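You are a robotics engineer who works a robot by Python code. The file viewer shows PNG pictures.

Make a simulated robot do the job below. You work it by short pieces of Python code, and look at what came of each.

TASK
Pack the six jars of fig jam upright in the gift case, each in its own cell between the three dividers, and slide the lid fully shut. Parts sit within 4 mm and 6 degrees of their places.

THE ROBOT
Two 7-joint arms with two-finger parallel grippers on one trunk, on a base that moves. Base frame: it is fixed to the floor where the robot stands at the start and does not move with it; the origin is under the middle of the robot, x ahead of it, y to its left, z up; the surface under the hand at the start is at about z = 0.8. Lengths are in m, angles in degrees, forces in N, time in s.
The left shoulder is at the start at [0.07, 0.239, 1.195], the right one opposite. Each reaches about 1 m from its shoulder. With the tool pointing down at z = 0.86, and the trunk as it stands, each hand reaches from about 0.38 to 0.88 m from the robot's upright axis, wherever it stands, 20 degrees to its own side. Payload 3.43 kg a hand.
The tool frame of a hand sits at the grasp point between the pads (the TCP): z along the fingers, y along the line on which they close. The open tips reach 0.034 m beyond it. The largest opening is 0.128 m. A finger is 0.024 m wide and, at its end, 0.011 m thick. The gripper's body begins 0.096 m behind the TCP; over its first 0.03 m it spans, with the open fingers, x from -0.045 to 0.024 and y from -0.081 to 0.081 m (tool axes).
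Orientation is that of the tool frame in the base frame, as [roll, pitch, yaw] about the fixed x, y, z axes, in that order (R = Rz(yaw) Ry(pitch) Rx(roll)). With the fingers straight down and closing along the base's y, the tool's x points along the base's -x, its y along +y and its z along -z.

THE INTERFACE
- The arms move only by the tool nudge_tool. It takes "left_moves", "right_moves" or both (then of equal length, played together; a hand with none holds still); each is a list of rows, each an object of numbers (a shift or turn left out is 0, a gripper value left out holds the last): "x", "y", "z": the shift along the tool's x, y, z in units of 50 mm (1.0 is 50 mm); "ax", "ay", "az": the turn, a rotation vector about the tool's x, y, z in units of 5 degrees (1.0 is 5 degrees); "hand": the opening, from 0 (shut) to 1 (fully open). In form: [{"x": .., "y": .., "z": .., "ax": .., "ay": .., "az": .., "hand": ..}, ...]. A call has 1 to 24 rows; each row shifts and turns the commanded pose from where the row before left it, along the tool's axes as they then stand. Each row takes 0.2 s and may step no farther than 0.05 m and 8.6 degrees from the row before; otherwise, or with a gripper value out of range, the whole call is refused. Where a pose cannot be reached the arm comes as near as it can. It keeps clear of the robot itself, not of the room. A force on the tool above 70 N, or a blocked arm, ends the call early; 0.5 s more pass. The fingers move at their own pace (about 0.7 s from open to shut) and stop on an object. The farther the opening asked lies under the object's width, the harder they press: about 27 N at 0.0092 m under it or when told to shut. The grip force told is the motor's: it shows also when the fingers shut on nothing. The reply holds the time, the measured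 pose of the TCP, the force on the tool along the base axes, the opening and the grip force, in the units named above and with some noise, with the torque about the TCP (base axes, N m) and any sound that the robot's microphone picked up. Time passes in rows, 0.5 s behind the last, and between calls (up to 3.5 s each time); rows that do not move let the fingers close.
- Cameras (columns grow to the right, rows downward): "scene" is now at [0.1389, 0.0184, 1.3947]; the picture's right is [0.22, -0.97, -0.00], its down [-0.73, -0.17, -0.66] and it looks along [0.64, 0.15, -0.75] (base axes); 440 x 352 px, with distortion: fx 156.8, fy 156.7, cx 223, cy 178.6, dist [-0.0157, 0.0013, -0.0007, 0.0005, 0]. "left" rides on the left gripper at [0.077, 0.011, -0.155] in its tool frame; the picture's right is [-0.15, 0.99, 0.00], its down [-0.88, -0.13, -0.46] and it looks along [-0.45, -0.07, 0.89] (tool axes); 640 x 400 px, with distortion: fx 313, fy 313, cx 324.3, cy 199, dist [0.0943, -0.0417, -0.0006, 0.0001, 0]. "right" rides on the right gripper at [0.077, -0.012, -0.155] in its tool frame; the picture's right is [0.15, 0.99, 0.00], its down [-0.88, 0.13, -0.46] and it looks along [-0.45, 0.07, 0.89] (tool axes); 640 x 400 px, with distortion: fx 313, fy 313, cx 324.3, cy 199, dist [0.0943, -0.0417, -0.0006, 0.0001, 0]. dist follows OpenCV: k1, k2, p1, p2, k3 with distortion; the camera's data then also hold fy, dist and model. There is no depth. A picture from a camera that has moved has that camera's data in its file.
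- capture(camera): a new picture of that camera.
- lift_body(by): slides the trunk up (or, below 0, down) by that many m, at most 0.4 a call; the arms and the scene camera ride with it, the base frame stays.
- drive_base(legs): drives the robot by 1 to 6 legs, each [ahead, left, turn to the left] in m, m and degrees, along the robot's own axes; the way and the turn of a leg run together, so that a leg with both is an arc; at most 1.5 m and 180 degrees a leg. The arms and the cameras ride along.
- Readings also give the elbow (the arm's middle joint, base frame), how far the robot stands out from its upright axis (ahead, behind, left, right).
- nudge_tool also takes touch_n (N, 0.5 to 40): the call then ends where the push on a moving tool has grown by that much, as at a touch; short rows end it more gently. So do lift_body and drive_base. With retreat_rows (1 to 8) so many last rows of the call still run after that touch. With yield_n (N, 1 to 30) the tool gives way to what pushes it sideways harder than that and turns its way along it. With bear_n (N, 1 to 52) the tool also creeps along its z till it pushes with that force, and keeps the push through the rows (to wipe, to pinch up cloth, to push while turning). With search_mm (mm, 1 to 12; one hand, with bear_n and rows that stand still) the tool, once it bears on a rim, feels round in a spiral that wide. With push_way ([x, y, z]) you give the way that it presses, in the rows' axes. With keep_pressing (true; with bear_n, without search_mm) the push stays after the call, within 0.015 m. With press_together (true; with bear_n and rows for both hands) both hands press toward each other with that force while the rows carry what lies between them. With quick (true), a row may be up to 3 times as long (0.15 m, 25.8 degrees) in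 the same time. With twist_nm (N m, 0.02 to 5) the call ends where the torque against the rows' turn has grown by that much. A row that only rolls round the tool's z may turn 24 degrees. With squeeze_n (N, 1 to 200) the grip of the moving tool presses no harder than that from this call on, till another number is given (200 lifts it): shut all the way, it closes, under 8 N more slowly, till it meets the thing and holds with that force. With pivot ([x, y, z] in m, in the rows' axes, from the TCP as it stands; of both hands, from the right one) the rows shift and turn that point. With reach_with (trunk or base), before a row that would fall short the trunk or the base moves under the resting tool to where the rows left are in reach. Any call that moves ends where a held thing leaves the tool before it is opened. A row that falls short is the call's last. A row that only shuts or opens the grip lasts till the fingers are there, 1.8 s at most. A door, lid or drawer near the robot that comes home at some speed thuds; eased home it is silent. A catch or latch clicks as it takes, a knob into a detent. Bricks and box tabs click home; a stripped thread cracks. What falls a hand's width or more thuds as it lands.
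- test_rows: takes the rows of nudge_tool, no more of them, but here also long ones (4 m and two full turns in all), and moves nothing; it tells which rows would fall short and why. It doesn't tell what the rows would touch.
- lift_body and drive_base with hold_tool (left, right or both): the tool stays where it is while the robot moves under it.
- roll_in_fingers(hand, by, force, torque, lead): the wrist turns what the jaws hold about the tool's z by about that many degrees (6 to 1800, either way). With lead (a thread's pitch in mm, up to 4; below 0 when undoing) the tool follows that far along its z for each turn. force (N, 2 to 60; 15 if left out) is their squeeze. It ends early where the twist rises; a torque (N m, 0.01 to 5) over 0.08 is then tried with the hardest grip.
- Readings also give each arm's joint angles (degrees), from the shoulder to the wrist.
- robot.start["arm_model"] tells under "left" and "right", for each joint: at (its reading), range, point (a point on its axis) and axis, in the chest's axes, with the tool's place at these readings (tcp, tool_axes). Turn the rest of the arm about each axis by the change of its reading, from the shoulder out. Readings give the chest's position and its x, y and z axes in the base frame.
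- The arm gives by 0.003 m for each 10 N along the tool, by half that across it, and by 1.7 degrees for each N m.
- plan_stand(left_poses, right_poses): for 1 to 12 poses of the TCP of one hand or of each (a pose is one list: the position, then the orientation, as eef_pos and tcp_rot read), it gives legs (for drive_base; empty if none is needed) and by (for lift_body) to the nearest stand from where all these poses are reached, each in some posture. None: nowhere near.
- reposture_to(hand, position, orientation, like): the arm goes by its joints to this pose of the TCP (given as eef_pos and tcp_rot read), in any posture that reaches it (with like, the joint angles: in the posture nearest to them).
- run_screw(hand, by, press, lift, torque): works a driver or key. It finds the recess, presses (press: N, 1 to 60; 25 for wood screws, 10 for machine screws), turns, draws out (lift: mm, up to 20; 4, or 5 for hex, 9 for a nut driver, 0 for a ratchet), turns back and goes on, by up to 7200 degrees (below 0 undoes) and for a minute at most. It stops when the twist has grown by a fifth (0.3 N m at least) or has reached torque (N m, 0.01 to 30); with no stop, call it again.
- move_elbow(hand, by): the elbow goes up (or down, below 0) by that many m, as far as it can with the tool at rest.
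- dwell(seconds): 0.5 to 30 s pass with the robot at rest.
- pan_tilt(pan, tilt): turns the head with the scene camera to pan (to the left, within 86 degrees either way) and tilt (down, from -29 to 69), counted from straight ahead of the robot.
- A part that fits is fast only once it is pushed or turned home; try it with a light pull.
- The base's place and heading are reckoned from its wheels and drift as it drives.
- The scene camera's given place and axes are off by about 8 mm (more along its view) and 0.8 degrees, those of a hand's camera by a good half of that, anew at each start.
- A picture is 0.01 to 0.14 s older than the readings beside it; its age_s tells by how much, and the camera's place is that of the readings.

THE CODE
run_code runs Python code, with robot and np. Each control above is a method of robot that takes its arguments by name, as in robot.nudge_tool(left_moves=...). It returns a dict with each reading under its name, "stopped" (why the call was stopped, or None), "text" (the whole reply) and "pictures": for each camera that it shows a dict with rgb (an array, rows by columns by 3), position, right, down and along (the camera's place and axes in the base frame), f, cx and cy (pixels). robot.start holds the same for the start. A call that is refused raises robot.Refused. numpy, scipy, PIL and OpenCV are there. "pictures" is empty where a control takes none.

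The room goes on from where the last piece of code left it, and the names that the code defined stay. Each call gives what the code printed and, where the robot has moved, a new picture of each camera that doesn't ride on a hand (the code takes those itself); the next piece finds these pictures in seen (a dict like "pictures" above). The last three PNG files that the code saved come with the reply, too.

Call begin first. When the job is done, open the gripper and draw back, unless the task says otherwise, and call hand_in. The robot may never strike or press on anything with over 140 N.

Request:
begin()

```text
The code runs in /workdir/runs/start0.
time_s: 0.0
left_eef_pos: [0.5387, 0.1573, 1.1554]
left_tcp_rot: [-180.0, 0.1, -180.0]
left_contact_force: [0.3, -0.3, 0.3]
left_ft_torque: [0.02, 0.01, 0.03]
left_finger_gap: 0.1278
left_gripper_force: 0.0
left_joint angles: [100.4, 34.6, -72.0, 107.6, -74.0, 109.7, -102.8]
left_elbow: [0.4358, 0.4545, 1.2726]
right_eef_pos: [0.5301, -0.2912, 1.0745]
right_tcp_rot: [180.0, -0.1, -180.0]
right_contact_force: [-0.1, 0.2, 0.3]
right_ft_torque: [0.0, 0.0, -0.01]
right_finger_gap: 0.1281
right_gripper_force: 0.0
right_joint angles: [81.4, 50.1, -58.0, 114.9, -84.4, 115.2, -115.5]
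right_elbow: [0.3652, -0.5513, 1.1708]
trunk travel left (down, up): [-0.675, 0.265]
robot x, y, heading: [0.0002, 0.0015, 0.0]
stands out: [0.585, 0.299, 0.533, 0.634]
chest position: [0.0044, 0.0002, 1.1945]
chest axes: [[1.0, 0.0, -0.0041], [0.0, 1.0, 0.0005], [0.0041, -0.0005, 1.0]]
head pan, tilt: [13.0, 48.5]
at 0 s; pictures: scene
```

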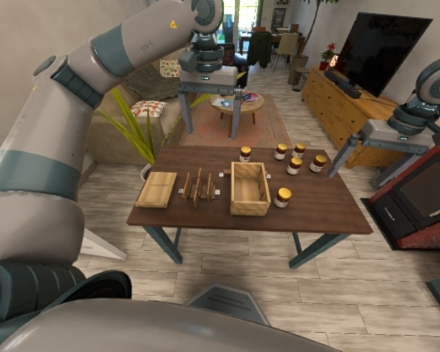

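```python
from PIL import Image
import cv2, json
print(robot.start.keys())
print({k:v for k,v in robot.start.items() if k not in ('pictures','text')})
def cap(c, name=None, scale=1):
    r = robot.capture(camera=c)
    p = r['pictures'][c]
    im = Image.fromarray(p['rgb'])
    if scale!=1: im = im.resize((im.width*scale, im.height*scale), Image.LANCZOS)
    im.save(name or c+'.png')
    return p
pl=cap('left',scale=2); pr=cap('right',scale=2); ps=cap('scene',scale=3)
for p in (pl,pr,ps): print({k:v for k,v in p.items() if k!='rgb'})
```

```text
dict_keys(['stopped', 'text', 'time_s', 'left_eef_pos', 'left_tcp_rot', 'left_contact_force', 'left_ft_torque', 'left_finger_gap', 'left_gripper_force', 'left_joint angles', 'left_elbow', 'right_eef_pos', 'right_tcp_rot', 'right_contact_force', 'right_ft_torque', 'right_finger_gap', 'right_gripper_force', 'right_joint angles', 'right_elbow', 'trunk travel left (down, up)', 'robot x, y, heading', 'stands out', 'chest position', 'chest axes', 'head pan, tilt', 'pictures', 'arm_model'])
{'stopped': None, 'time_s': 0.0, 'left_eef_pos': [0.5387, 0.1573, 1.1554], 'left_tcp_rot': [-180.0, 0.1, -180.0], 'left_contact_force': [0.3, -0.3, 0.3], 'left_ft_torque': [0.02, 0.01, 0.03], 'left_finger_gap': 0.1278, 'left_gripper_force': 0.0, 'left_joint angles': [100.4, 34.6, -72.0, 107.6, -74.0, 109.7, -102.8], 'left_elbow': [0.4358, 0.4545, 1.2726], 'right_eef_pos': [0.5301, -0.2912, 1.0745], 'right_tcp_rot': [180.0, -0.1, -180.0], 'right_contact_force': [-0.1, 0.2, 0.3], 'right_ft_torque': [0.0, 0.0, -0.01], 'right_finger_gap': 0.1281, 'right_gripper_force': 0.0, 'right_joint angles': [81.4, 50.1, -58.0, 114.9, -84.4, 115.2, -115.5], 'right_elbow': [0.3652, -0.5513, 1.1708], 'trunk travel left (down, up)': [-0.675, 0.265], 'robot x, y, heading':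 [0.0002, 0.0015, 0.0], 'stands out': [0.585, 0.299, 0.533, 0.634], 'chest position': [0.0044, 0.0002, 1.1945], 'chest axes': [[1.0, 0.0, -0.0041], [0.0, 1.0, 0.0005], [0.0041, -0.0005, 1.0]], 'head pan, tilt': [13.0, 48.5], 'arm_model': {'left': {'at': [100.38, 34.56, -71.95, 107.56, -74.0, 109.72, -102.83], 'range': [[-66.0, 170.0], [-23.0, 147.0], [-147.0, 147.0], [2.0, 144.0], [-164.0, 164.0], [-115.0, 115.0], [-172.0, 172.0]], 'point': [[0.065, 0.1639, 0.0006], [0.065, 0.24, 0.0005], [0.1691, 0.3129, 0.02], [0.4273, 0.4575, 0.0786], [0.4794, 0.3686, 0.1239], [0.5267, 0.1586, 0.2016], [0.5271, 0.1586, 0.1466]], 'axis': [[0.0, -1.0, 0.0005], [-0.1843, 0.0005, 0.9829], [-0.8095, -0.5673, -0.1515], [0.3479, -0.2556, -0.902], [-0.2068, 0.9175, -0.3397], [0.9749, 0.2224, 0.0074], [-0.0078, 0.0008, 1.0]], 'slides': [False, False, False, False, False, False, False], 'tcp': [0.5285, 0.1584, -0.0344], 'tool_axes': [[-1.0, -0.0004, -0.0078], [-0.0004, 1.0, -0.0008], [0.0078, -0.0008, -1.0]]}, 'right': {'at': [81.38, 50.06, -58.04, 114.88, -84.36, 115.19, -115.53], 'range': [[-66.0, 170.0], [-23.0, 147.0], [-147.0, 147.0], [2.0, 144.0], [-164.0, 164.0], [-115.0, 115.0], [-172.0, 172.0]], 'point': [[0.065, -0.1627, 0.0007], [0.065, -0.2388, 0.0008], [0.1467, -0.3374, -0.0112], [0.3606, -0.5496, -0.0252], [0.431, -0.4768, 0.0241], [0.5195, -0.2898, 0.122], [0.5199, -0.2899, 0.067]], 'axis': [[0.0, -1.0, 0.0005], [-0.1457, -0.0005, -0.9893], [0.6351, -0.7668, -0.0932], [-0.2779, -0.3393, 0.8987], [0.3867, 0.8169, 0.428], [-0.9024, 0.4308, -0.007], [0.0074, -0.0007, -1.0]], 'slides': [False, False, False, False, False, False, False], 'tcp': [0.5212, -0.29, -0.114], 'tool_axes': [[-1.0, -0.0001, -0.0074], [-0.0001, 1.0, -0.0007], [0.0074, -0.0007, -1.0]]}}}
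{'position': array([0.4619, 0.1702, 1.311 ]), 'right': array([1.458e-01, 9.893e-01, 9.000e-04]), 'down': array([ 0.8808, -0.1302,  0.4552]), 'along': array([ 0.4505, -0.0655, -0.8904]), 'f': 313.0, 'cx': 324.3, 'cy': 199.0, 'fy': 313.0, 'dist': array([ 0.0943, -0.0417, -0.0006,  0.0001,  0.    ]), 'model': 'radial', 'age_s': 0.047}
{'position': array([ 0.4542, -0.3029,  1.2307]), 'right': array([-1.460e-01,  9.893e-01, -5.000e-04]), 'down': array([0.8808, 0.1302, 0.4552]), 'along': array([ 0.4505,  0.066 , -0.8904]), 'f': 313.0, 'cx': 324.3, 'cy': 199.0, 'fy': 313.0, 'dist': array([ 0.0943, -0.0417, -0.0006,  0.0001,  0.    ]), 'model': 'radial', 'age_s': 0.046}
{'position': array([0.1389, 0.0184, 1.3947]), 'right': array([ 0.2248, -0.9744, -0.0014]), 'down': array([-0.7323, -0.168 , -0.66  ]), 'along': array([ 0.6428,  0.1494, -0.7513]), 'f': 156.8, 'cx': 223.0, 'cy': 178.6, 'fy': 156.7, 'dist': array([-0.0157,  0.0013, -0.0007,  0.0005,  0.    ]), 'model': 'radial', 'age_s': 0.032}
at 0 s; pictures: left.png, right.png, scene.png
```

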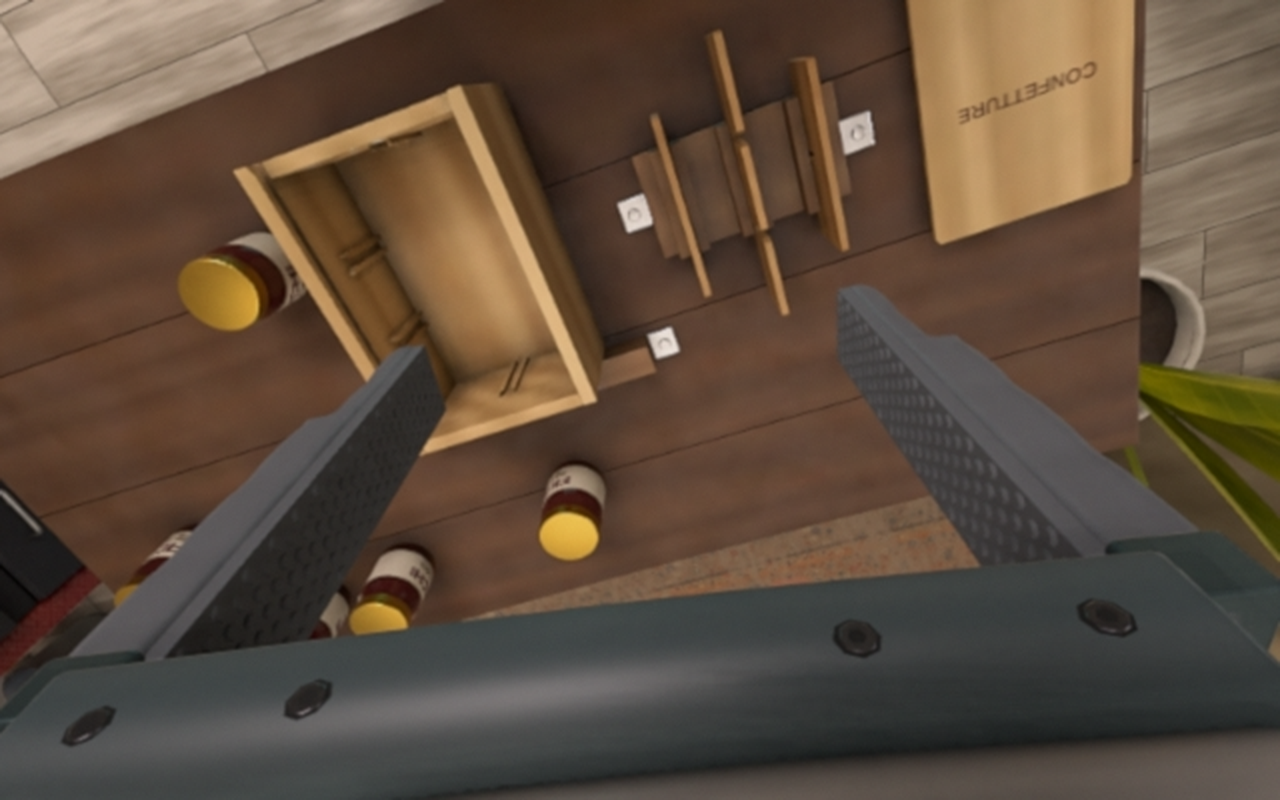

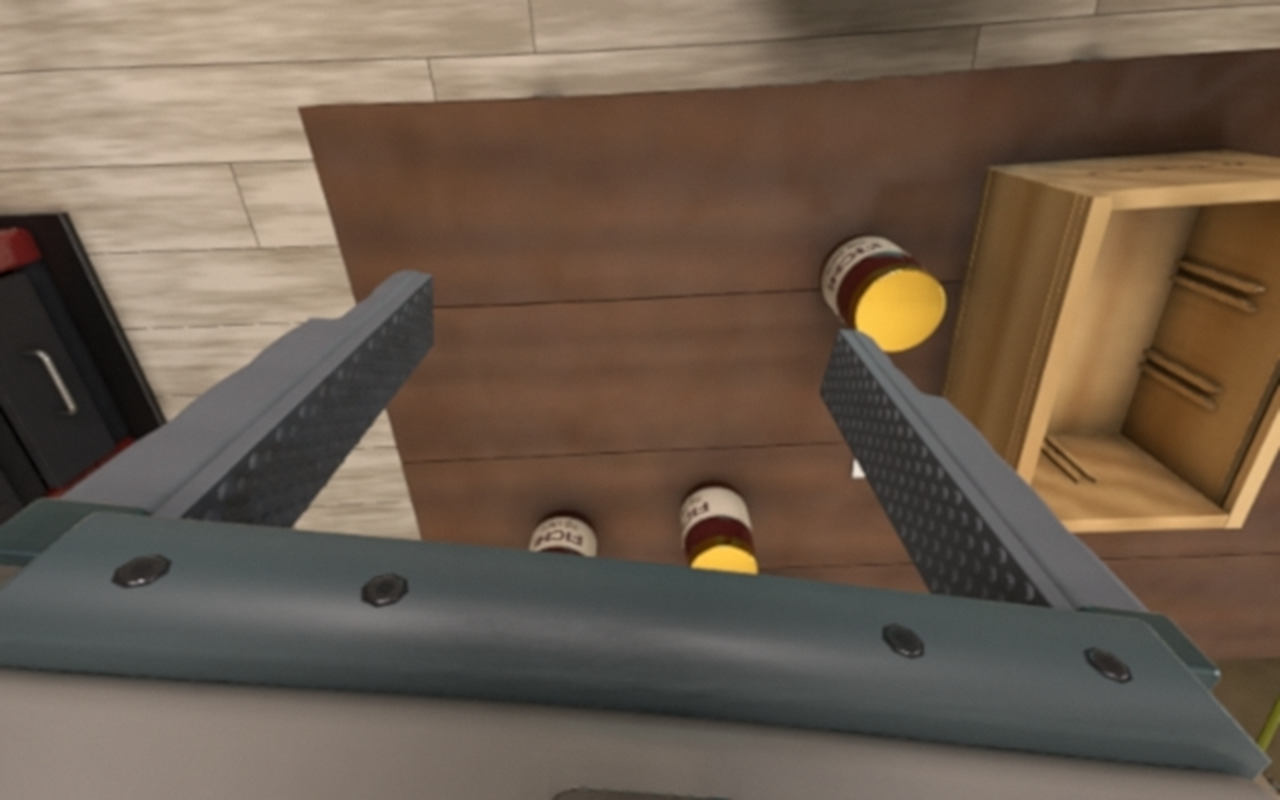

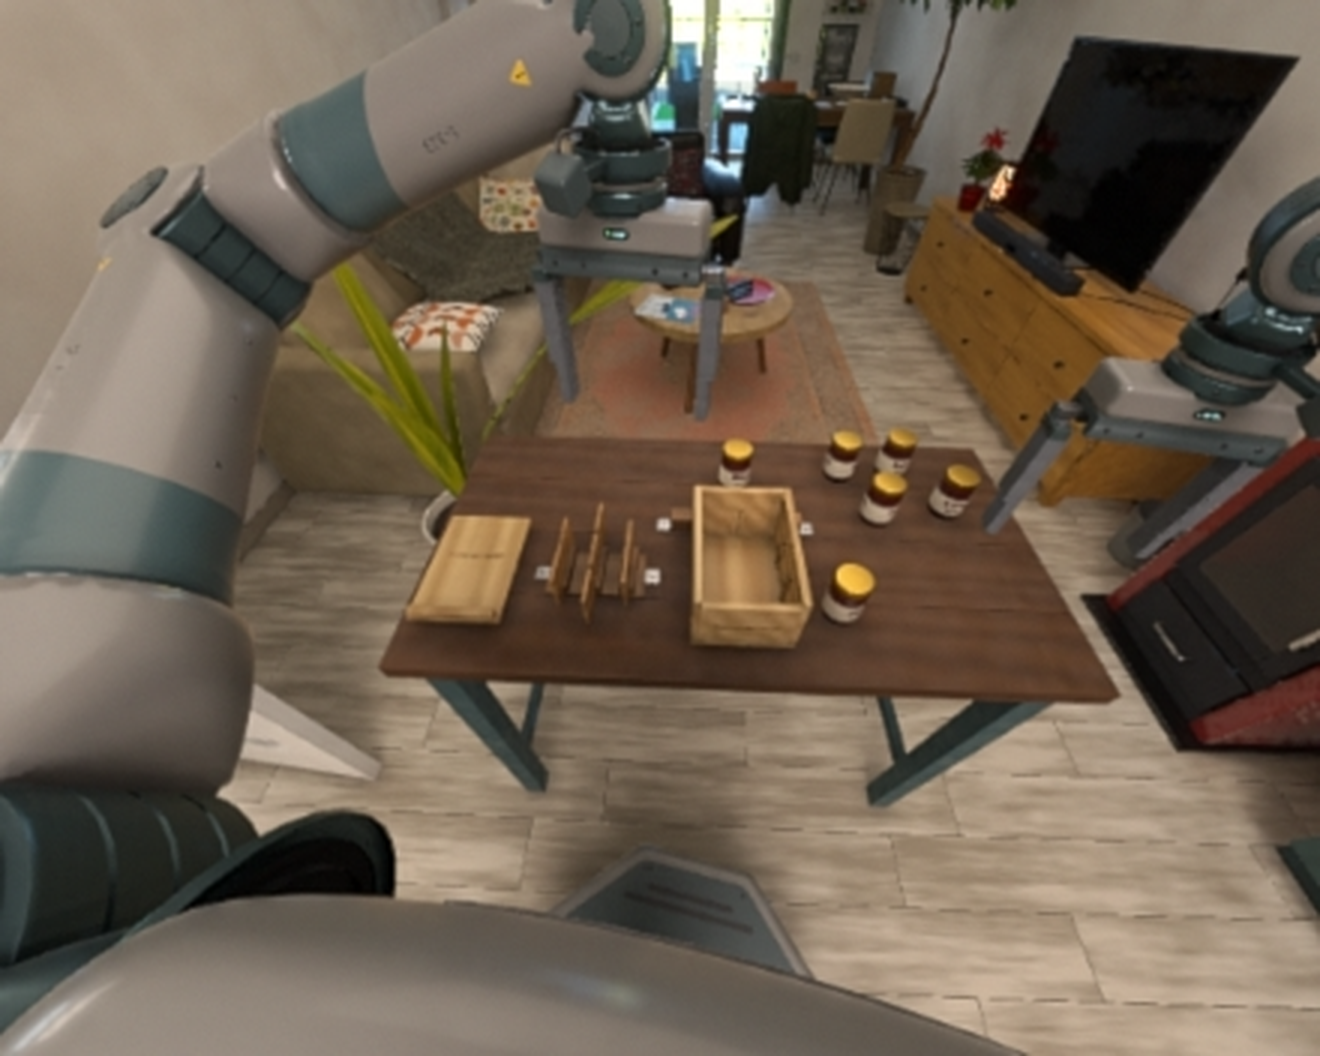

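```python
from scipy.spatial.transform import Rotation as Rot
import time
def ray(p,u,v):
    K=np.array([[p['f'],0,p['cx']],[0,p.get('fy',p['f']),p['cy']],[0,0,1.]])
    xy=cv2.undistortPointsIter(np.array([[[u,v]]],float),K,np.array(p['dist'],float),None,None,(cv2.TERM_CRITERIA_COUNT|cv2.TERM_CRITERIA_EPS,50,1e-9))[0,0]
    d=xy[0]*np.array(p['right'])+xy[1]*np.array(p['down'])+np.array(p['along'])
    return np.array(p['position']),d/np.linalg.norm(d)
def onz(p,u,v,z,s=1):
    o,d=ray(p,(u+.5)/s-.5,(v+.5)/s-.5); return o+d*(z-o[2])/d[2]
def tri(obs):
    A=np.zeros((3,3));b=np.zeros(3);rs=[]
    for p,u,v,s in obs:
        o,d=ray(p,(u+.5)/s-.5,(v+.5)/s-.5);M=np.eye(3)-np.outer(d,d);A+=M;b+=M@o;rs.append((o,M))
    X=np.linalg.solve(A,b)
    return X,[round(float(np.linalg.norm(M@(X-o))),4) for o,M in rs]
def proj(p,X):
    X=np.atleast_2d(X)-np.array(p['position'])
    x=X@p['right'];y=X@p['down'];z=X@p['along'];x=x/z;y=y/z
    k1,k2,p1,p2,k3=p['dist'];r2=x*x+y*y;rad=1+k1*r2+k2*r2*r2+k3*r2**3
    xd=x*rad+2*p1*x*y+p2*(r2+2*x*x);yd=y*rad+p1*(r2+2*y*y)+2*p2*x*y
    return np.stack([p['f']*xd+p['cx'],p.get('fy',p['f'])*yd+p['cy']],1)
np.set_printoptions(precision=4,suppress=True,linewidth=160)
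print('jar near',tri([(pl,220,293,2),(pr,900,309,2),(ps,853,578,3)]))
print('case near right top',tri([(pl,237,170,2),(pr,1095,197,2),(ps,812,604,3)]))
print('case far left top',tri([(pl,596,402,2),(pr,1242,527,2),(ps,695,486,3)]))
print('case near left top',tri([(pl,460,87,2),(ps,693,601,3)]))
print('tag', tri([(pl,663,343,2),(ps,664,524,3)]),tri([(pl,634,213,2),(ps,652,576,3)]),tri([(pl,856,132,2),(ps,543,573,3)]))
print('table corners',[onz(ps,*q,0.8,3) for q in [(383,668),(1117,693),(972,449),(490,437)]])
print('lid',[onz(ps,*q,0.81,3) for q in [(408,615),(499,620),(531,518),(452,516)]])
print('jars',[onz(ps,*q,0.88,3) for q in [(853,578),(737,448),(846,441),(900,438),(888,483),(962,476)]])
```

```text
jar near (array([ 0.5557, -0.1395,  0.8824]), [0.0009, 0.0044, 0.0048])
case near right top (array([ 0.4816, -0.0795,  0.9081]), [0.0017, 0.004, 0.0047])
case far left top (array([0.6609, 0.1012, 0.9058]), [0.0029, 0.0065, 0.0038])
case near left top (array([0.4554, 0.0642, 0.9129]), [0.0009, 0.0009])
tag (array([0.665 , 0.1521, 0.8094]), [0.001, 0.001]) (array([0.5545, 0.1445, 0.8094]), [0.0009, 0.0009]) (array([0.5236, 0.3128, 0.8072]), [0.0013, 0.0013])
table corners [array([0.3283, 0.464 , 0.8   ]), array([ 0.5119, -0.4975,  0.8   ]), array([ 1.0145, -0.4057,  0.8   ]), array([0.833 , 0.5633, 0.8   ])]
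lid [array([0.4065, 0.4716, 0.81  ]), array([0.429 , 0.3383, 0.81  ]), array([0.6276, 0.3772, 0.81  ]), array([0.6014, 0.513 , 0.81  ])]
jars [array([ 0.5622, -0.1374,  0.88  ]), array([0.8067, 0.0532, 0.88  ]), array([ 0.87 , -0.133,  0.88 ]), array([ 0.9009, -0.2278,  0.88  ]), array([ 0.7715, -0.1978,  0.88  ]), array([ 0.8169, -0.3188,  0.88  ])]
at 0 s; pictures: none, as the robot has not moved
```

```python
ST={'r':robot.start}
def upd(r):
    ST['r']=r; return r
def pose(h,r=None):
    r=r or ST['r']
    return np.array(r[h+'_eef_pos']),Rot.from_euler('xyz',r[h+'_tcp_rot'],degrees=True)
def Rdown(yaw=0,pitch=0,roll=0):
    # fingers down, closing along base y turned by yaw; pitch>0 swings the fingers toward +x(yawed)
    return Rot.from_euler('z',yaw,degrees=True)*Rot.from_euler('y',-pitch,degrees=True)*Rot.from_euler('x',roll,degrees=True)*Rot.from_matrix(np.diag([-1.,1,-1]))
def mkrows(p0,R0,p1,R1,step=0.04,astep=7.5,hand=None,nmin=1):
    dR=(R0.inv()*R1).as_rotvec(degrees=True)
    n=int(max(nmin,np.ceil(np.linalg.norm(p1-p0)/step),np.ceil(np.linalg.norm(dR)/astep)))
    rows=[];R=R0
    for i in range(n):
        d=R.inv().apply((p1-p0)/n)/0.05;a=dR/n/5
        row=dict(x=float(d[0]),y=float(d[1]),z=float(d[2]),ax=float(a[0]),ay=float(a[1]),az=float(a[2]))
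        if hand is not None: row['hand']=float(hand)
        rows.append(row);R=R*Rot.from_rotvec(dR/n,degrees=True)
    return rows
def show(h,r=None):
    r=r or ST['r']
    print(h,'pos',r[h+'_eef_pos'],'rot',r[h+'_tcp_rot'],'F',r[h+'_contact_force'],'T',r[h+'_ft_torque'],'gap',r[h+'_finger_gap'],'grip',r[h+'_gripper_force'],'| stop:',r['stopped'], '| t',r['time_s'])
    ex=[k for k in r if 'sound' in k.lower() or 'heard' in k.lower()]
    for k in ex: print('   ',k,r[k])
def nud(h,rows,**kw):
    return upd(robot.nudge_tool(**{h+'_moves':rows},**kw))
def go(h,p=None,R=None,step=0.04,astep=7.5,hand=None,fix=0,quiet=False,**kw):
    p0,R0=pose(h)
    p=p0 if p is None else np.array(p,float); R=R0 if R is None else R
    rows=mkrows(p0,R0,p,R,step,astep,hand)
    for i in range(0,len(rows),24):
        r=nud(h,rows[i:i+24],**kw)
        if r['stopped']: break
    for k in range(fix):
        if r['stopped']: break
        p0,R0=pose(h)
        if np.linalg.norm(p0-p)<0.0004 and (R0.inv()*R).magnitude()<np.radians(0.2): break
        r=nud(h,mkrows(p0,R0,p,R,step,astep),**kw)
    if not quiet or r['stopped']: show(h)
    return r
def test(h,p,R):
    p0,R0=pose(h)
    rows=mkrows(p0,R0,np.array(p,float),R,0.06,12)[:24]
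    return robot.test_rows(**{h+'_moves':rows})['text']
PIC={}
def cap(c,name,scale=2,save=True):
    r=upd(robot.capture(camera=c)) if False else robot.capture(camera=c)
    p=r['pictures'][c]
    if c in('left','right'):
        try: p['tcp']=pose(c,r)
        except Exception as e: p['tcp']=pose(c)
    PIC[name]=p
    if save:
        im=Image.fromarray(p['rgb']); im=im.resize((im.width*scale,im.height*scale),Image.BICUBIC); im.save(name+'.png')
    return p
PIC['l0']=pl;PIC['r0']=pr;PIC['s0']=ps
pl['tcp']=pose('left');pr['tcp']=pose('right')
r=go('left',[0.56,0.235,1.02],Rdown(10,-12))
print(r['text'])
p=cap('left','l1')
print(robot.capture(camera='left')['text'])
```

```text
left pos [0.5585, 0.2355, 1.0215] rot [-180.0, -12.3, -170.1] F [-0.5, -0.2, 0.3] T [-0.01, -0.02, 0.0] gap 0.1278 grip 0.1 | stop: None | t 2.1
time_s: 2.1
left_eef_pos: [0.5585, 0.2355, 1.0215]
left_tcp_rot: [-180.0, -12.3, -170.1]
left_contact_force: [-0.5, -0.2, 0.3]
left_ft_torque: [-0.01, -0.02, 0.0]
left_finger_gap: 0.1278
left_gripper_force: 0.1
left_joint angles: [96.2, 43.9, -89.8, 102.3, -73.4, 97.7, -110.5]
left_elbow: [0.3979, 0.5124, 1.2315]
right_eef_pos: [0.53, -0.2907, 1.0746]
right_tcp_rot: [180.0, -0.2, -180.0]
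right_contact_force: [0.7, -1.1, 0.1]
right_ft_torque: [-0.03, 0.02, -0.02]
right_finger_gap: 0.1281
right_gripper_force: 0.0
right_joint angles: [81.4, 50.0, -58.0, 114.8, -84.3, 115.2, -115.5]
right_elbow: [0.3659, -0.5496, 1.1688]
left joints allow a turn about the tool's z of: [60.0, -300.0]
trunk travel left (down, up): [-0.675, 0.265]
robot x, y, heading: [0.0002, 0.0015, 0.0]
stands out: [0.668, 0.299, 0.585, 0.634]
chest position: [0.0043, 0.0005, 1.1943]
chest axes: [[1.0, 0.0, -0.0041], [0.0, 1.0, 0.0002], [0.0041, -0.0002, 1.0]]
head pan, tilt: [13.0, 48.5]
taken
at 2 s; pictures: scene, l1.png
```

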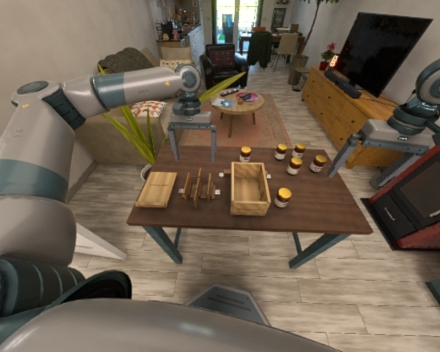

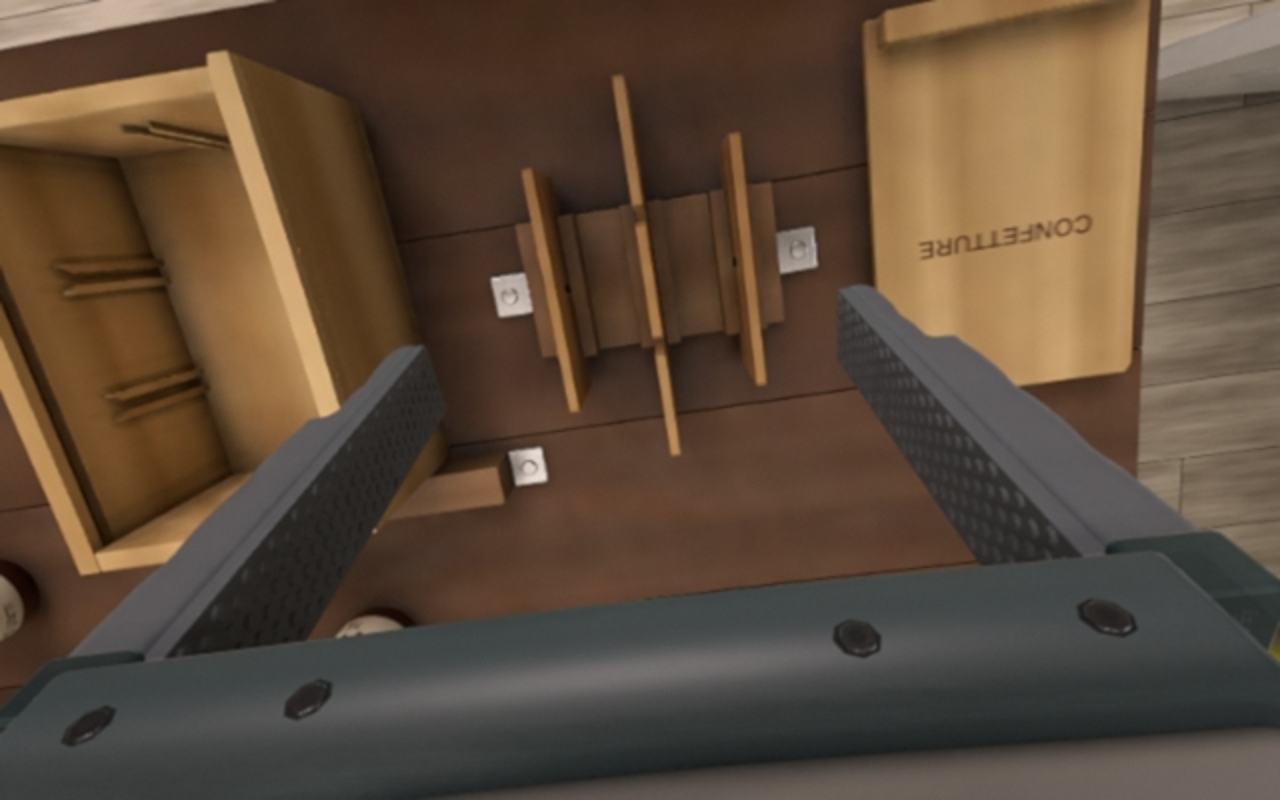

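```python
r=go('left',[0.545,0.20,0.99],Rdown(70,10))
p=cap('left','l2')
r=go('left',[0.54,0.19,0.98],Rdown(105,22))
p=cap('left','l3')
print(ST['r']['left_joint angles'])
```

```text
left pos [0.5439, 0.198, 0.9899] rot [-179.7, 10.1, -109.8] F [0.8, -0.4, -0.4] T [-0.01, 0.0, -0.01] gap 0.1278 grip 0.1 | stop: None | t 4.5
left pos [0.5409, 0.1908, 0.9791] rot [-180.0, 22.3, -75.1] F [-0.4, -0.3, 0.5] T [0.01, 0.0, -0.01] gap 0.1278 grip 0.1 | stop: None | t 6.2
[101.8, 29.0, -105.4, 108.1, -82.4, 99.9, 2.0]
at 6 s; pictures: scene, l2.png, l3.png
```

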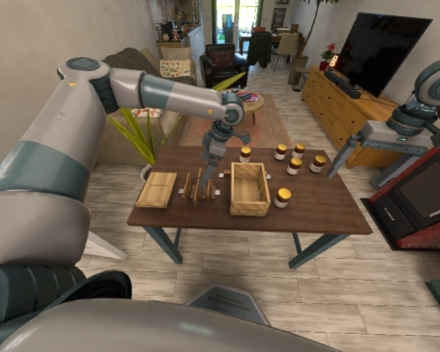

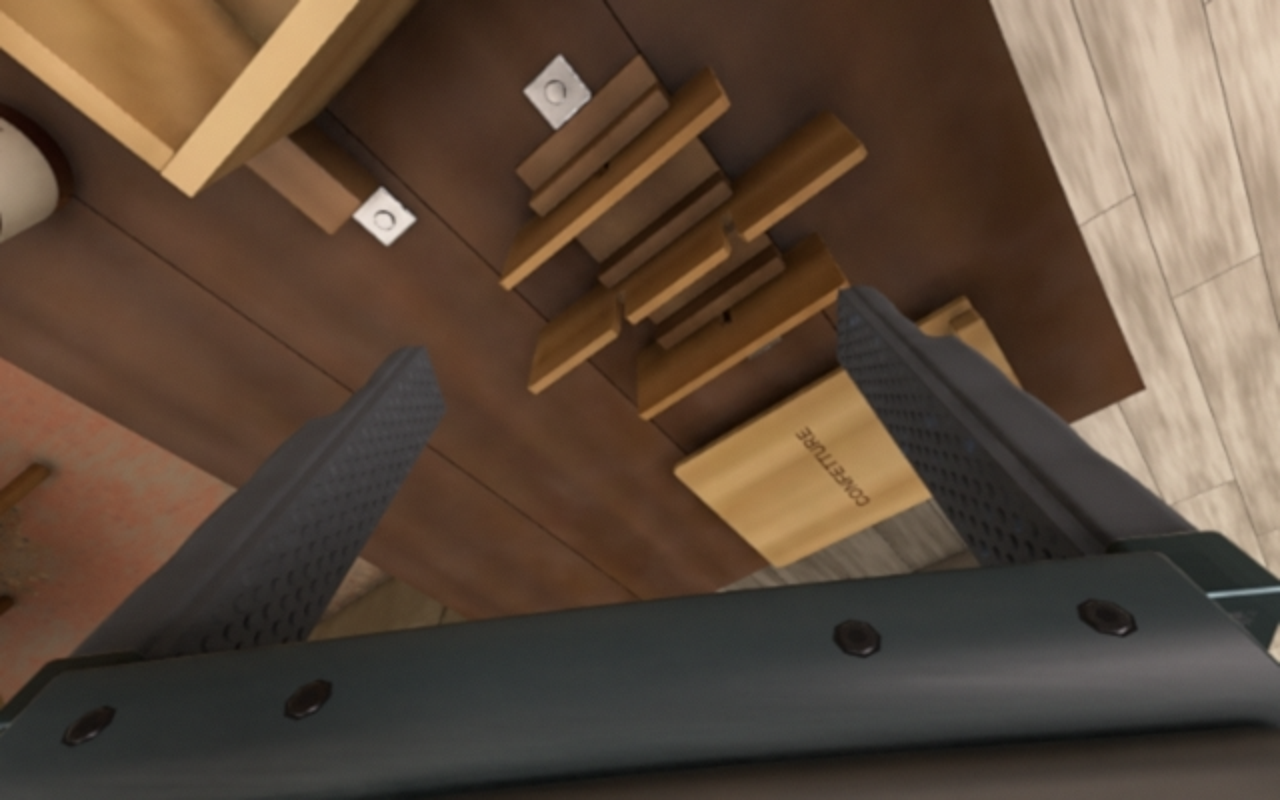

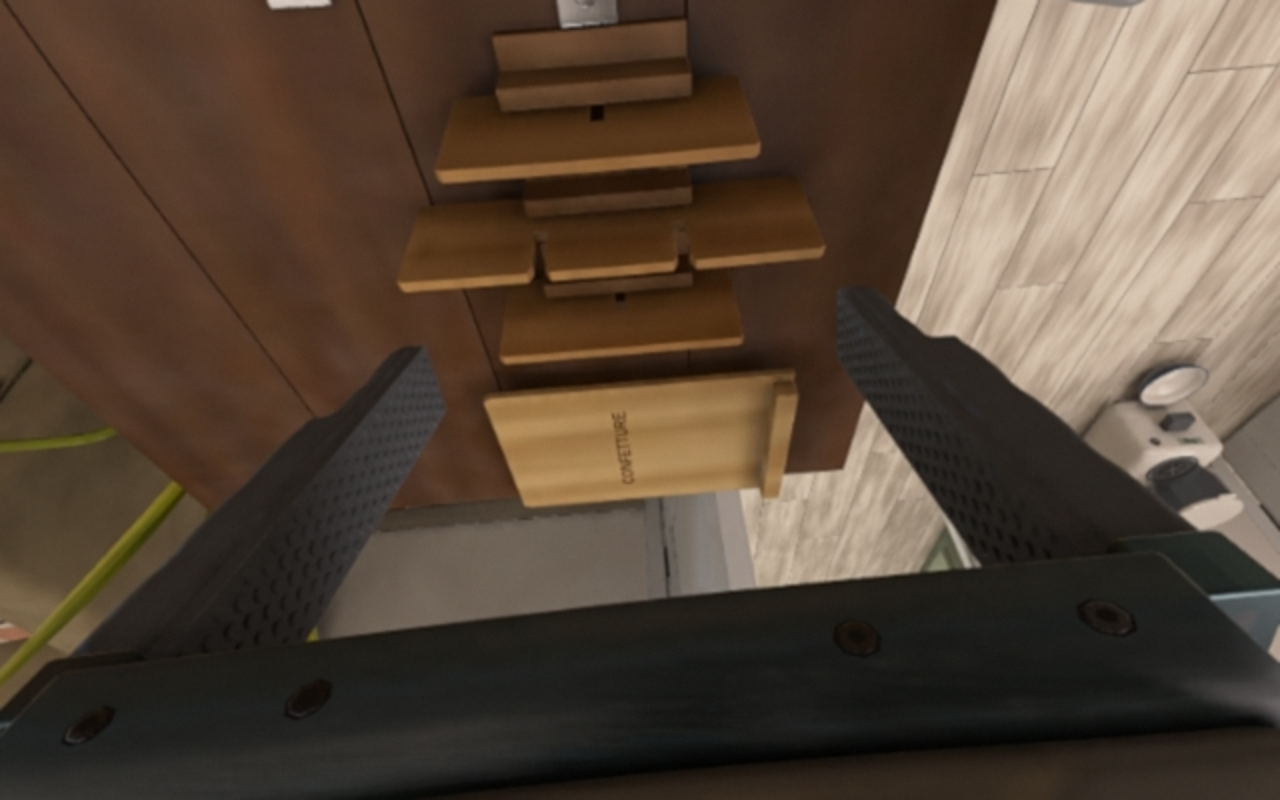

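```python
r=go('left',[0.57,0.06,1.03],Rdown(105,0))
p=cap('left','l4')
r=go('left',[0.60,0.0,1.02],Rdown(12,-15))
p=cap('left','l5')
r=go('left',[0.50,0.0,1.0],Rdown(12,10))
p=cap('left','l6')
print(ST['r']['left_joint angles'])
```

```text
left pos [0.5723, 0.0612, 1.0311] rot [180.0, 0.0, -74.9] F [-0.4, -0.2, -0.9] T [0.01, -0.01, -0.01] gap 0.1278 grip 0.1 | stop: None | t 7.6
left pos [0.5973, -0.0012, 1.0211] rot [180.0, -15.1, -168.2] F [0.2, -0.9, -0.4] T [0.0, 0.03, -0.02] gap 0.1278 grip 0.0 | stop: None | t 11.2
left pos [0.4997, 0.0019, 0.9967] rot [-179.9, 10.0, -168.1] F [0.4, 0.5, 0.6] T [-0.03, -0.01, 0.01] gap 0.1278 grip 0.1 | stop: None | t 12.6
[97.2, 16.8, -91.8, 117.9, -93.2, 90.9, -67.0]
at 13 s; pictures: scene, l4.png, l5.png, l6.png
```

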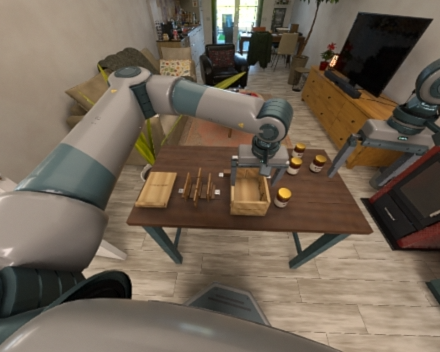

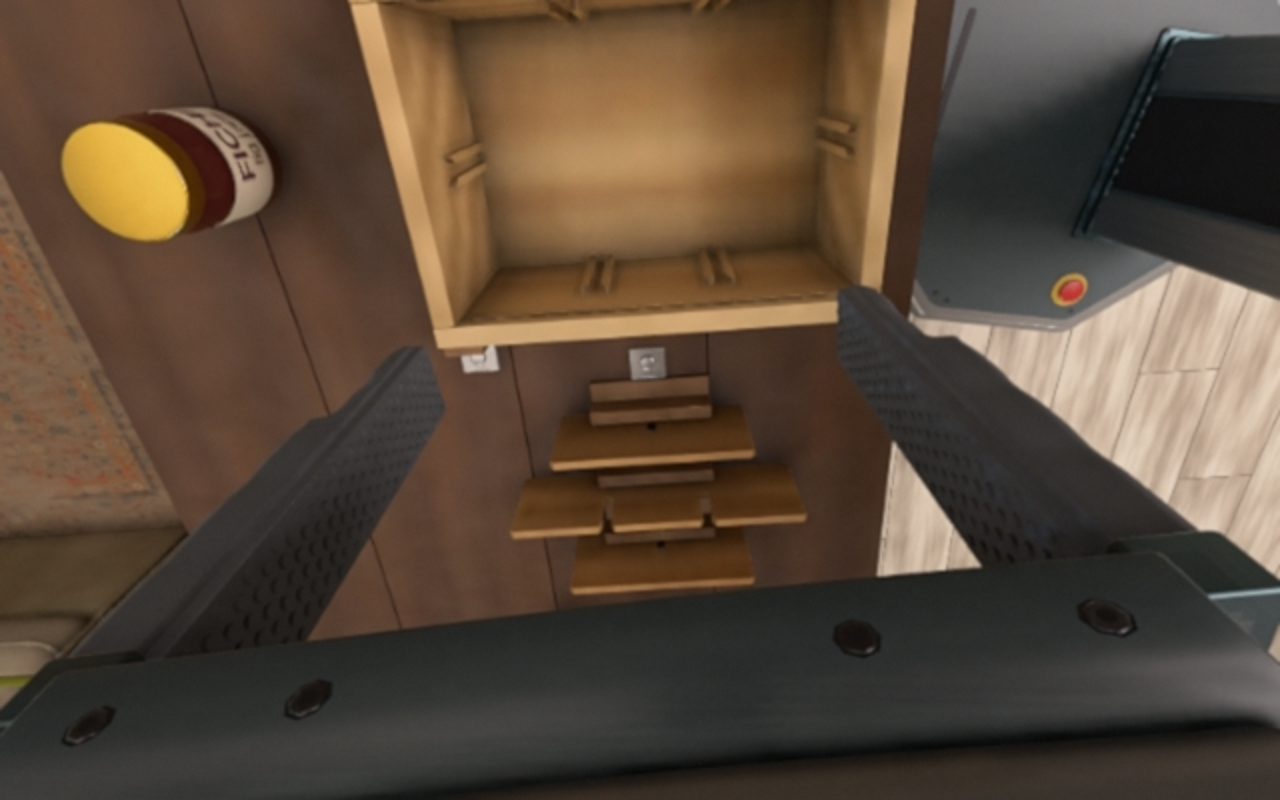

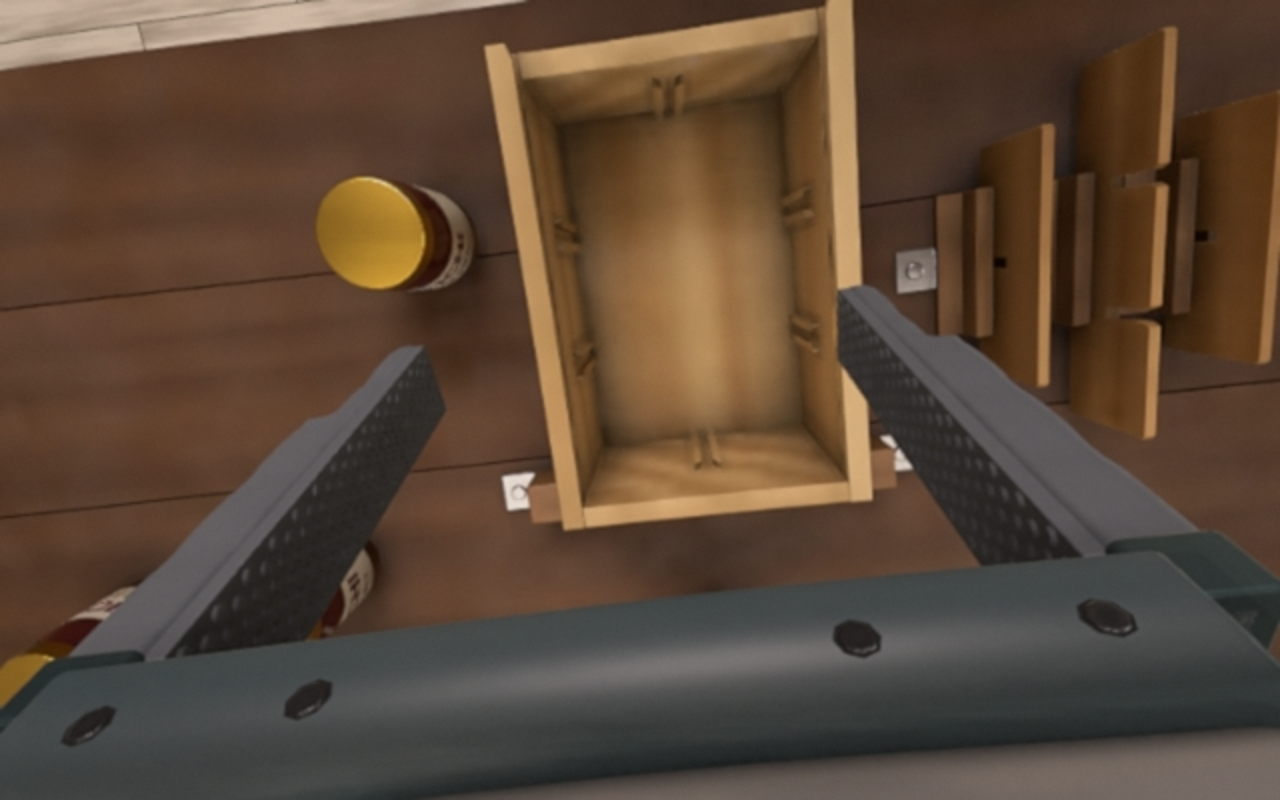

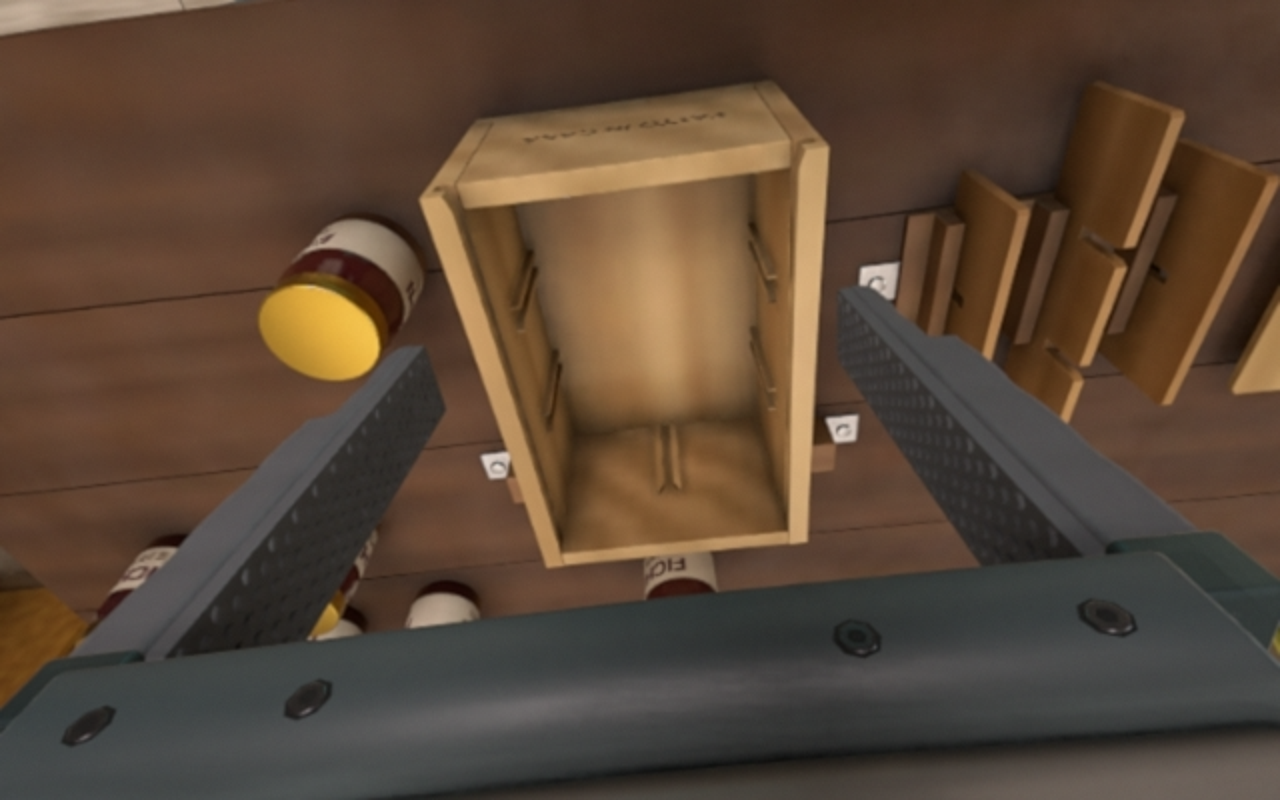

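```python
from scipy.optimize import least_squares
CAL={'left':np.zeros(6),'right':np.zeros(6)}
def cam(p,c=None,h=None):
    # corrected camera; c = [dx,dy,dz in camera axes, rotvec in camera axes]
    if c is None: c=CAL[p['hand']] if 'hand' in p else np.zeros(6)
    M=np.stack([p['right'],p['down'],p['along']],1)
    U,_,Vt=np.linalg.svd(M);M=U@Vt
    M2=M@Rot.from_rotvec(c[3:6]).as_matrix()
    q=dict(p);q['position']=np.array(p['position'])+M@c[:3];q['right'],q['down'],q['along']=M2.T
    return q
for k in PIC:
    if k[0]=='l':PIC[k]['hand']='left'
    if k[0]=='r':PIC[k]['hand']='right'
_cap=cap
def cap(c,name,scale=2,save=True):
    p=_cap(c,name,scale,save)
    if c!='scene': p['hand']=c
    return p
obs={
'l0':dict(NR=(234,170),NL=(461,86),FL=(597,402),T1=(663,343),T2=(634,213),T3=(856,132),LA=(715,32),LB=(785,314),S1A=(654,115),S1B=(707,296),S2A=(809,58),S2B=(843,250),lidFR=(940,243)),
'l1':dict(NL=(227,51),FR=(81,574),T1=(528,467),T2=(510,295),T3=(797,250),LA=(617,76),LB=(675,454),S1A=(527,170),S1B=(574,411),S2A=(735,134),S2B=(761,385)),
'l2':dict(FL=(191,197),T1=(385,216),T2=(557,92),LA=(864,152),LB=(531,391),S1A=(728,101),S1B=(504,287),S2B=(645,417),TC=(1144,387)),
'l3':dict(LA=(824,251),LB=(401,287),S1A=(759,150),S1B=(438,177),S2A=(742,340),S2B=(502,361),TC=(843,468)),
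'l4':dict(FL=(438,349),T2=(647,363),LA=(806,517),LB=(513,535),S1A=(754,454),S1B=(553,467),S2A=(753,581),S2B=(572,591)),
'l5':dict(NR=(485,46),FR=(564,530),FL=(872,500),T2=(915,271),LA=(1171,29),LB=(1149,436),S1A=(1048,126),S1B=(1043,385),S2B=(1264,361)),
'l6':dict(NR=(420,199),NL=(829,147),FR=(546,567),FL=(807,542),T1=(842,429),LA=(1179,113),S1A=(1025,207)),
}
def BA(obs,hand='left',prior=True):
    names=sorted({n for o in obs.values() for n in o if sum(n in oo for oo in obs.values())>1})
    X0=[tri([(PIC[k],*o[n],2) for k,o in obs.items() if n in o])[0] for n in names]
    def res(x):
        c=x[:6];X=x[6:].reshape(-1,3);out=[]
        for k,o in obs.items():
            q=cam(PIC[k],c if PIC[k]['hand']==hand else None)
            for n,uv in o.items():
                if n in names: out+=list(proj(q,X[names.index(n)])[0]-((np.array(uv)+.5)/2-.5))
        out+=list(c[:3]/0.004*0.6)+list(c[3:]/0.008*0.6)
        return np.array(out)
    x0=np.r_[np.zeros(6),np.ravel(X0)]
    s=least_squares(res,x0,loss='soft_l1',x_scale=0.001)
    print('rms before',np.sqrt(np.mean(res(x0)**2)),'after',np.sqrt(np.mean(s.fun**2)),'c',s.x[:3],np.degrees(s.x[3:6]))
    return s.x[:6],dict(zip(names,s.x[6:].reshape(-1,3))),s
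c,P,s=BA(obs)
for n in P: print(n,P[n])
print(np.sqrt(np.diag(np.linalg.inv(s.jac.T@s.jac)))[:9]*0.6)
CAL['left']=c
```

```text
rms before 2.328580982853609 after 0.590815195366329 c [ 0.0048 -0.0034  0.0039] [-0.0811  0.3533 -0.1584]
FL [0.6612 0.1092 0.9063]
FR [ 0.6879 -0.0331  0.9065]
LA [0.4472 0.2189 0.8627]
LB [0.6312 0.2538 0.8627]
NL [0.4545 0.071  0.9081]
NR [ 0.4817 -0.0712  0.9063]
S1A [0.4878 0.1767 0.8606]
S1B [0.6088 0.1987 0.8631]
S2A [0.4699 0.2745 0.8625]
S2B [0.5899 0.297  0.8627]
T1 [0.666  0.1599 0.8009]
T2 [0.5557 0.1512 0.7996]
T3 [0.5225 0.32   0.8069]
TC [0.3193 0.4807 0.7938]
[0.0006 0.0006 0.0006 0.0015 0.0015 0.001  0.0006 0.0004 0.0011]
at 13 s; pictures: none, as the robot has not moved
```

```python
from PIL import ImageDraw
def frame(o,yaw):
    a=np.radians(yaw);return np.array([o[0],o[1],0.]),np.array([np.cos(a),np.sin(a),0]),np.array([-np.sin(a),np.cos(a),0])
CO=(P['FL']+P['FR']+P['NL']+P['NR'])/4; CY=10.55
def C(u,v,z,o=None,yaw=None):
    O,U,V=frame(CO if o is None else o,CY if yaw is None else yaw); return O+u*U+v*V+np.array([0,0,z])
def toC(X):
    O,U,V=frame(CO,CY);X=np.array(X);return np.array([(X-O)@U,(X-O)@V,X[2]])
def ortho(name,f,ar,br,res=0.0002,grid=0.01,gain=1.0):
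    # f(a,b)->3D affine ; a to right, b upward
    p=cam(PIC[name])
    a=np.arange(ar[0],ar[1],res*np.sign(ar[1]-ar[0]));b=np.arange(br[1],br[0],-res*np.sign(br[1]-br[0]))
    O=f(0,0);A=f(1,0)-O;B=f(0,1)-O
    X=O+a[None,:,None]*A+b[:,None,None]*B
    uv=proj(p,X.reshape(-1,3)).reshape(len(b),len(a),2).astype(np.float32)
    im=cv2.remap(p['rgb'],uv[...,0],uv[...,1],cv2.INTER_CUBIC)
    im=np.clip(im.astype(float)*gain,0,255).astype(np.uint8)
    im=Image.fromarray(im);d=ImageDraw.Draw(im)
    ga=np.arange(np.ceil(min(ar)/grid),np.floor(max(ar)/grid)+1)*grid;gb=np.arange(np.ceil(min(br)/grid),np.floor(max(br)/grid)+1)*grid
    for g in ga:
        x=abs(g-ar[0])/res;d.text((x+2,0),'%d'%round(g*1000),fill=(0,255,255))
        for h in gb:
            y=abs(br[1]-h)/res;d.line([x-2,y,x+2,y],fill=(0,255,255));d.line([x,y-2,x,y+2],fill=(0,255,255))
    for h in gb:
        y=abs(br[1]-h)/res;d.text((0,y+2),'%d'%round(h*1000),fill=(0,255,255))
    d.text((30,14),name,fill=(255,255,0))
    return im
def sheet(ims,name,cols=2):
    w=max(i.width for i in ims);h=max(i.height for i in ims);rows=(len(ims)+cols-1)//cols
    S=Image.new('RGB',(w*cols,h*rows))
    for k,i in enumerate(ims):S.paste(i,((k%cols)*w,(k//cols)*h))
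    S.save(name+'.png')
print(CO)
sheet([ortho(n,lambda a,b:C(b,a,0.9065),(0.085,-0.085),(-0.115,0.115),0.00025) for n in('l5','l6')],'a')
sheet([ortho('l1',lambda a,b:C(a,-0.0625,b),(0.11,-0.11),(0.79,0.915),0.0003,gain=1.4),ortho('r0',lambda a,b:C(a,0.0625,b),(-0.11,0.11),(0.79,0.915),0.0003,gain=1.4),
 ortho('l6',lambda a,b:C(0.095,a,b),(0.08,-0.08),(0.79,0.915),0.0003,gain=1.4),ortho('l6',lambda a,b:C(-0.105,a,b),(0.08,-0.08),(0.79,0.915),0.0003,gain=1.2)],'b')
```

```text
[0.5713 0.019  0.9068]
at 13 s; pictures: a.png, b.png
```

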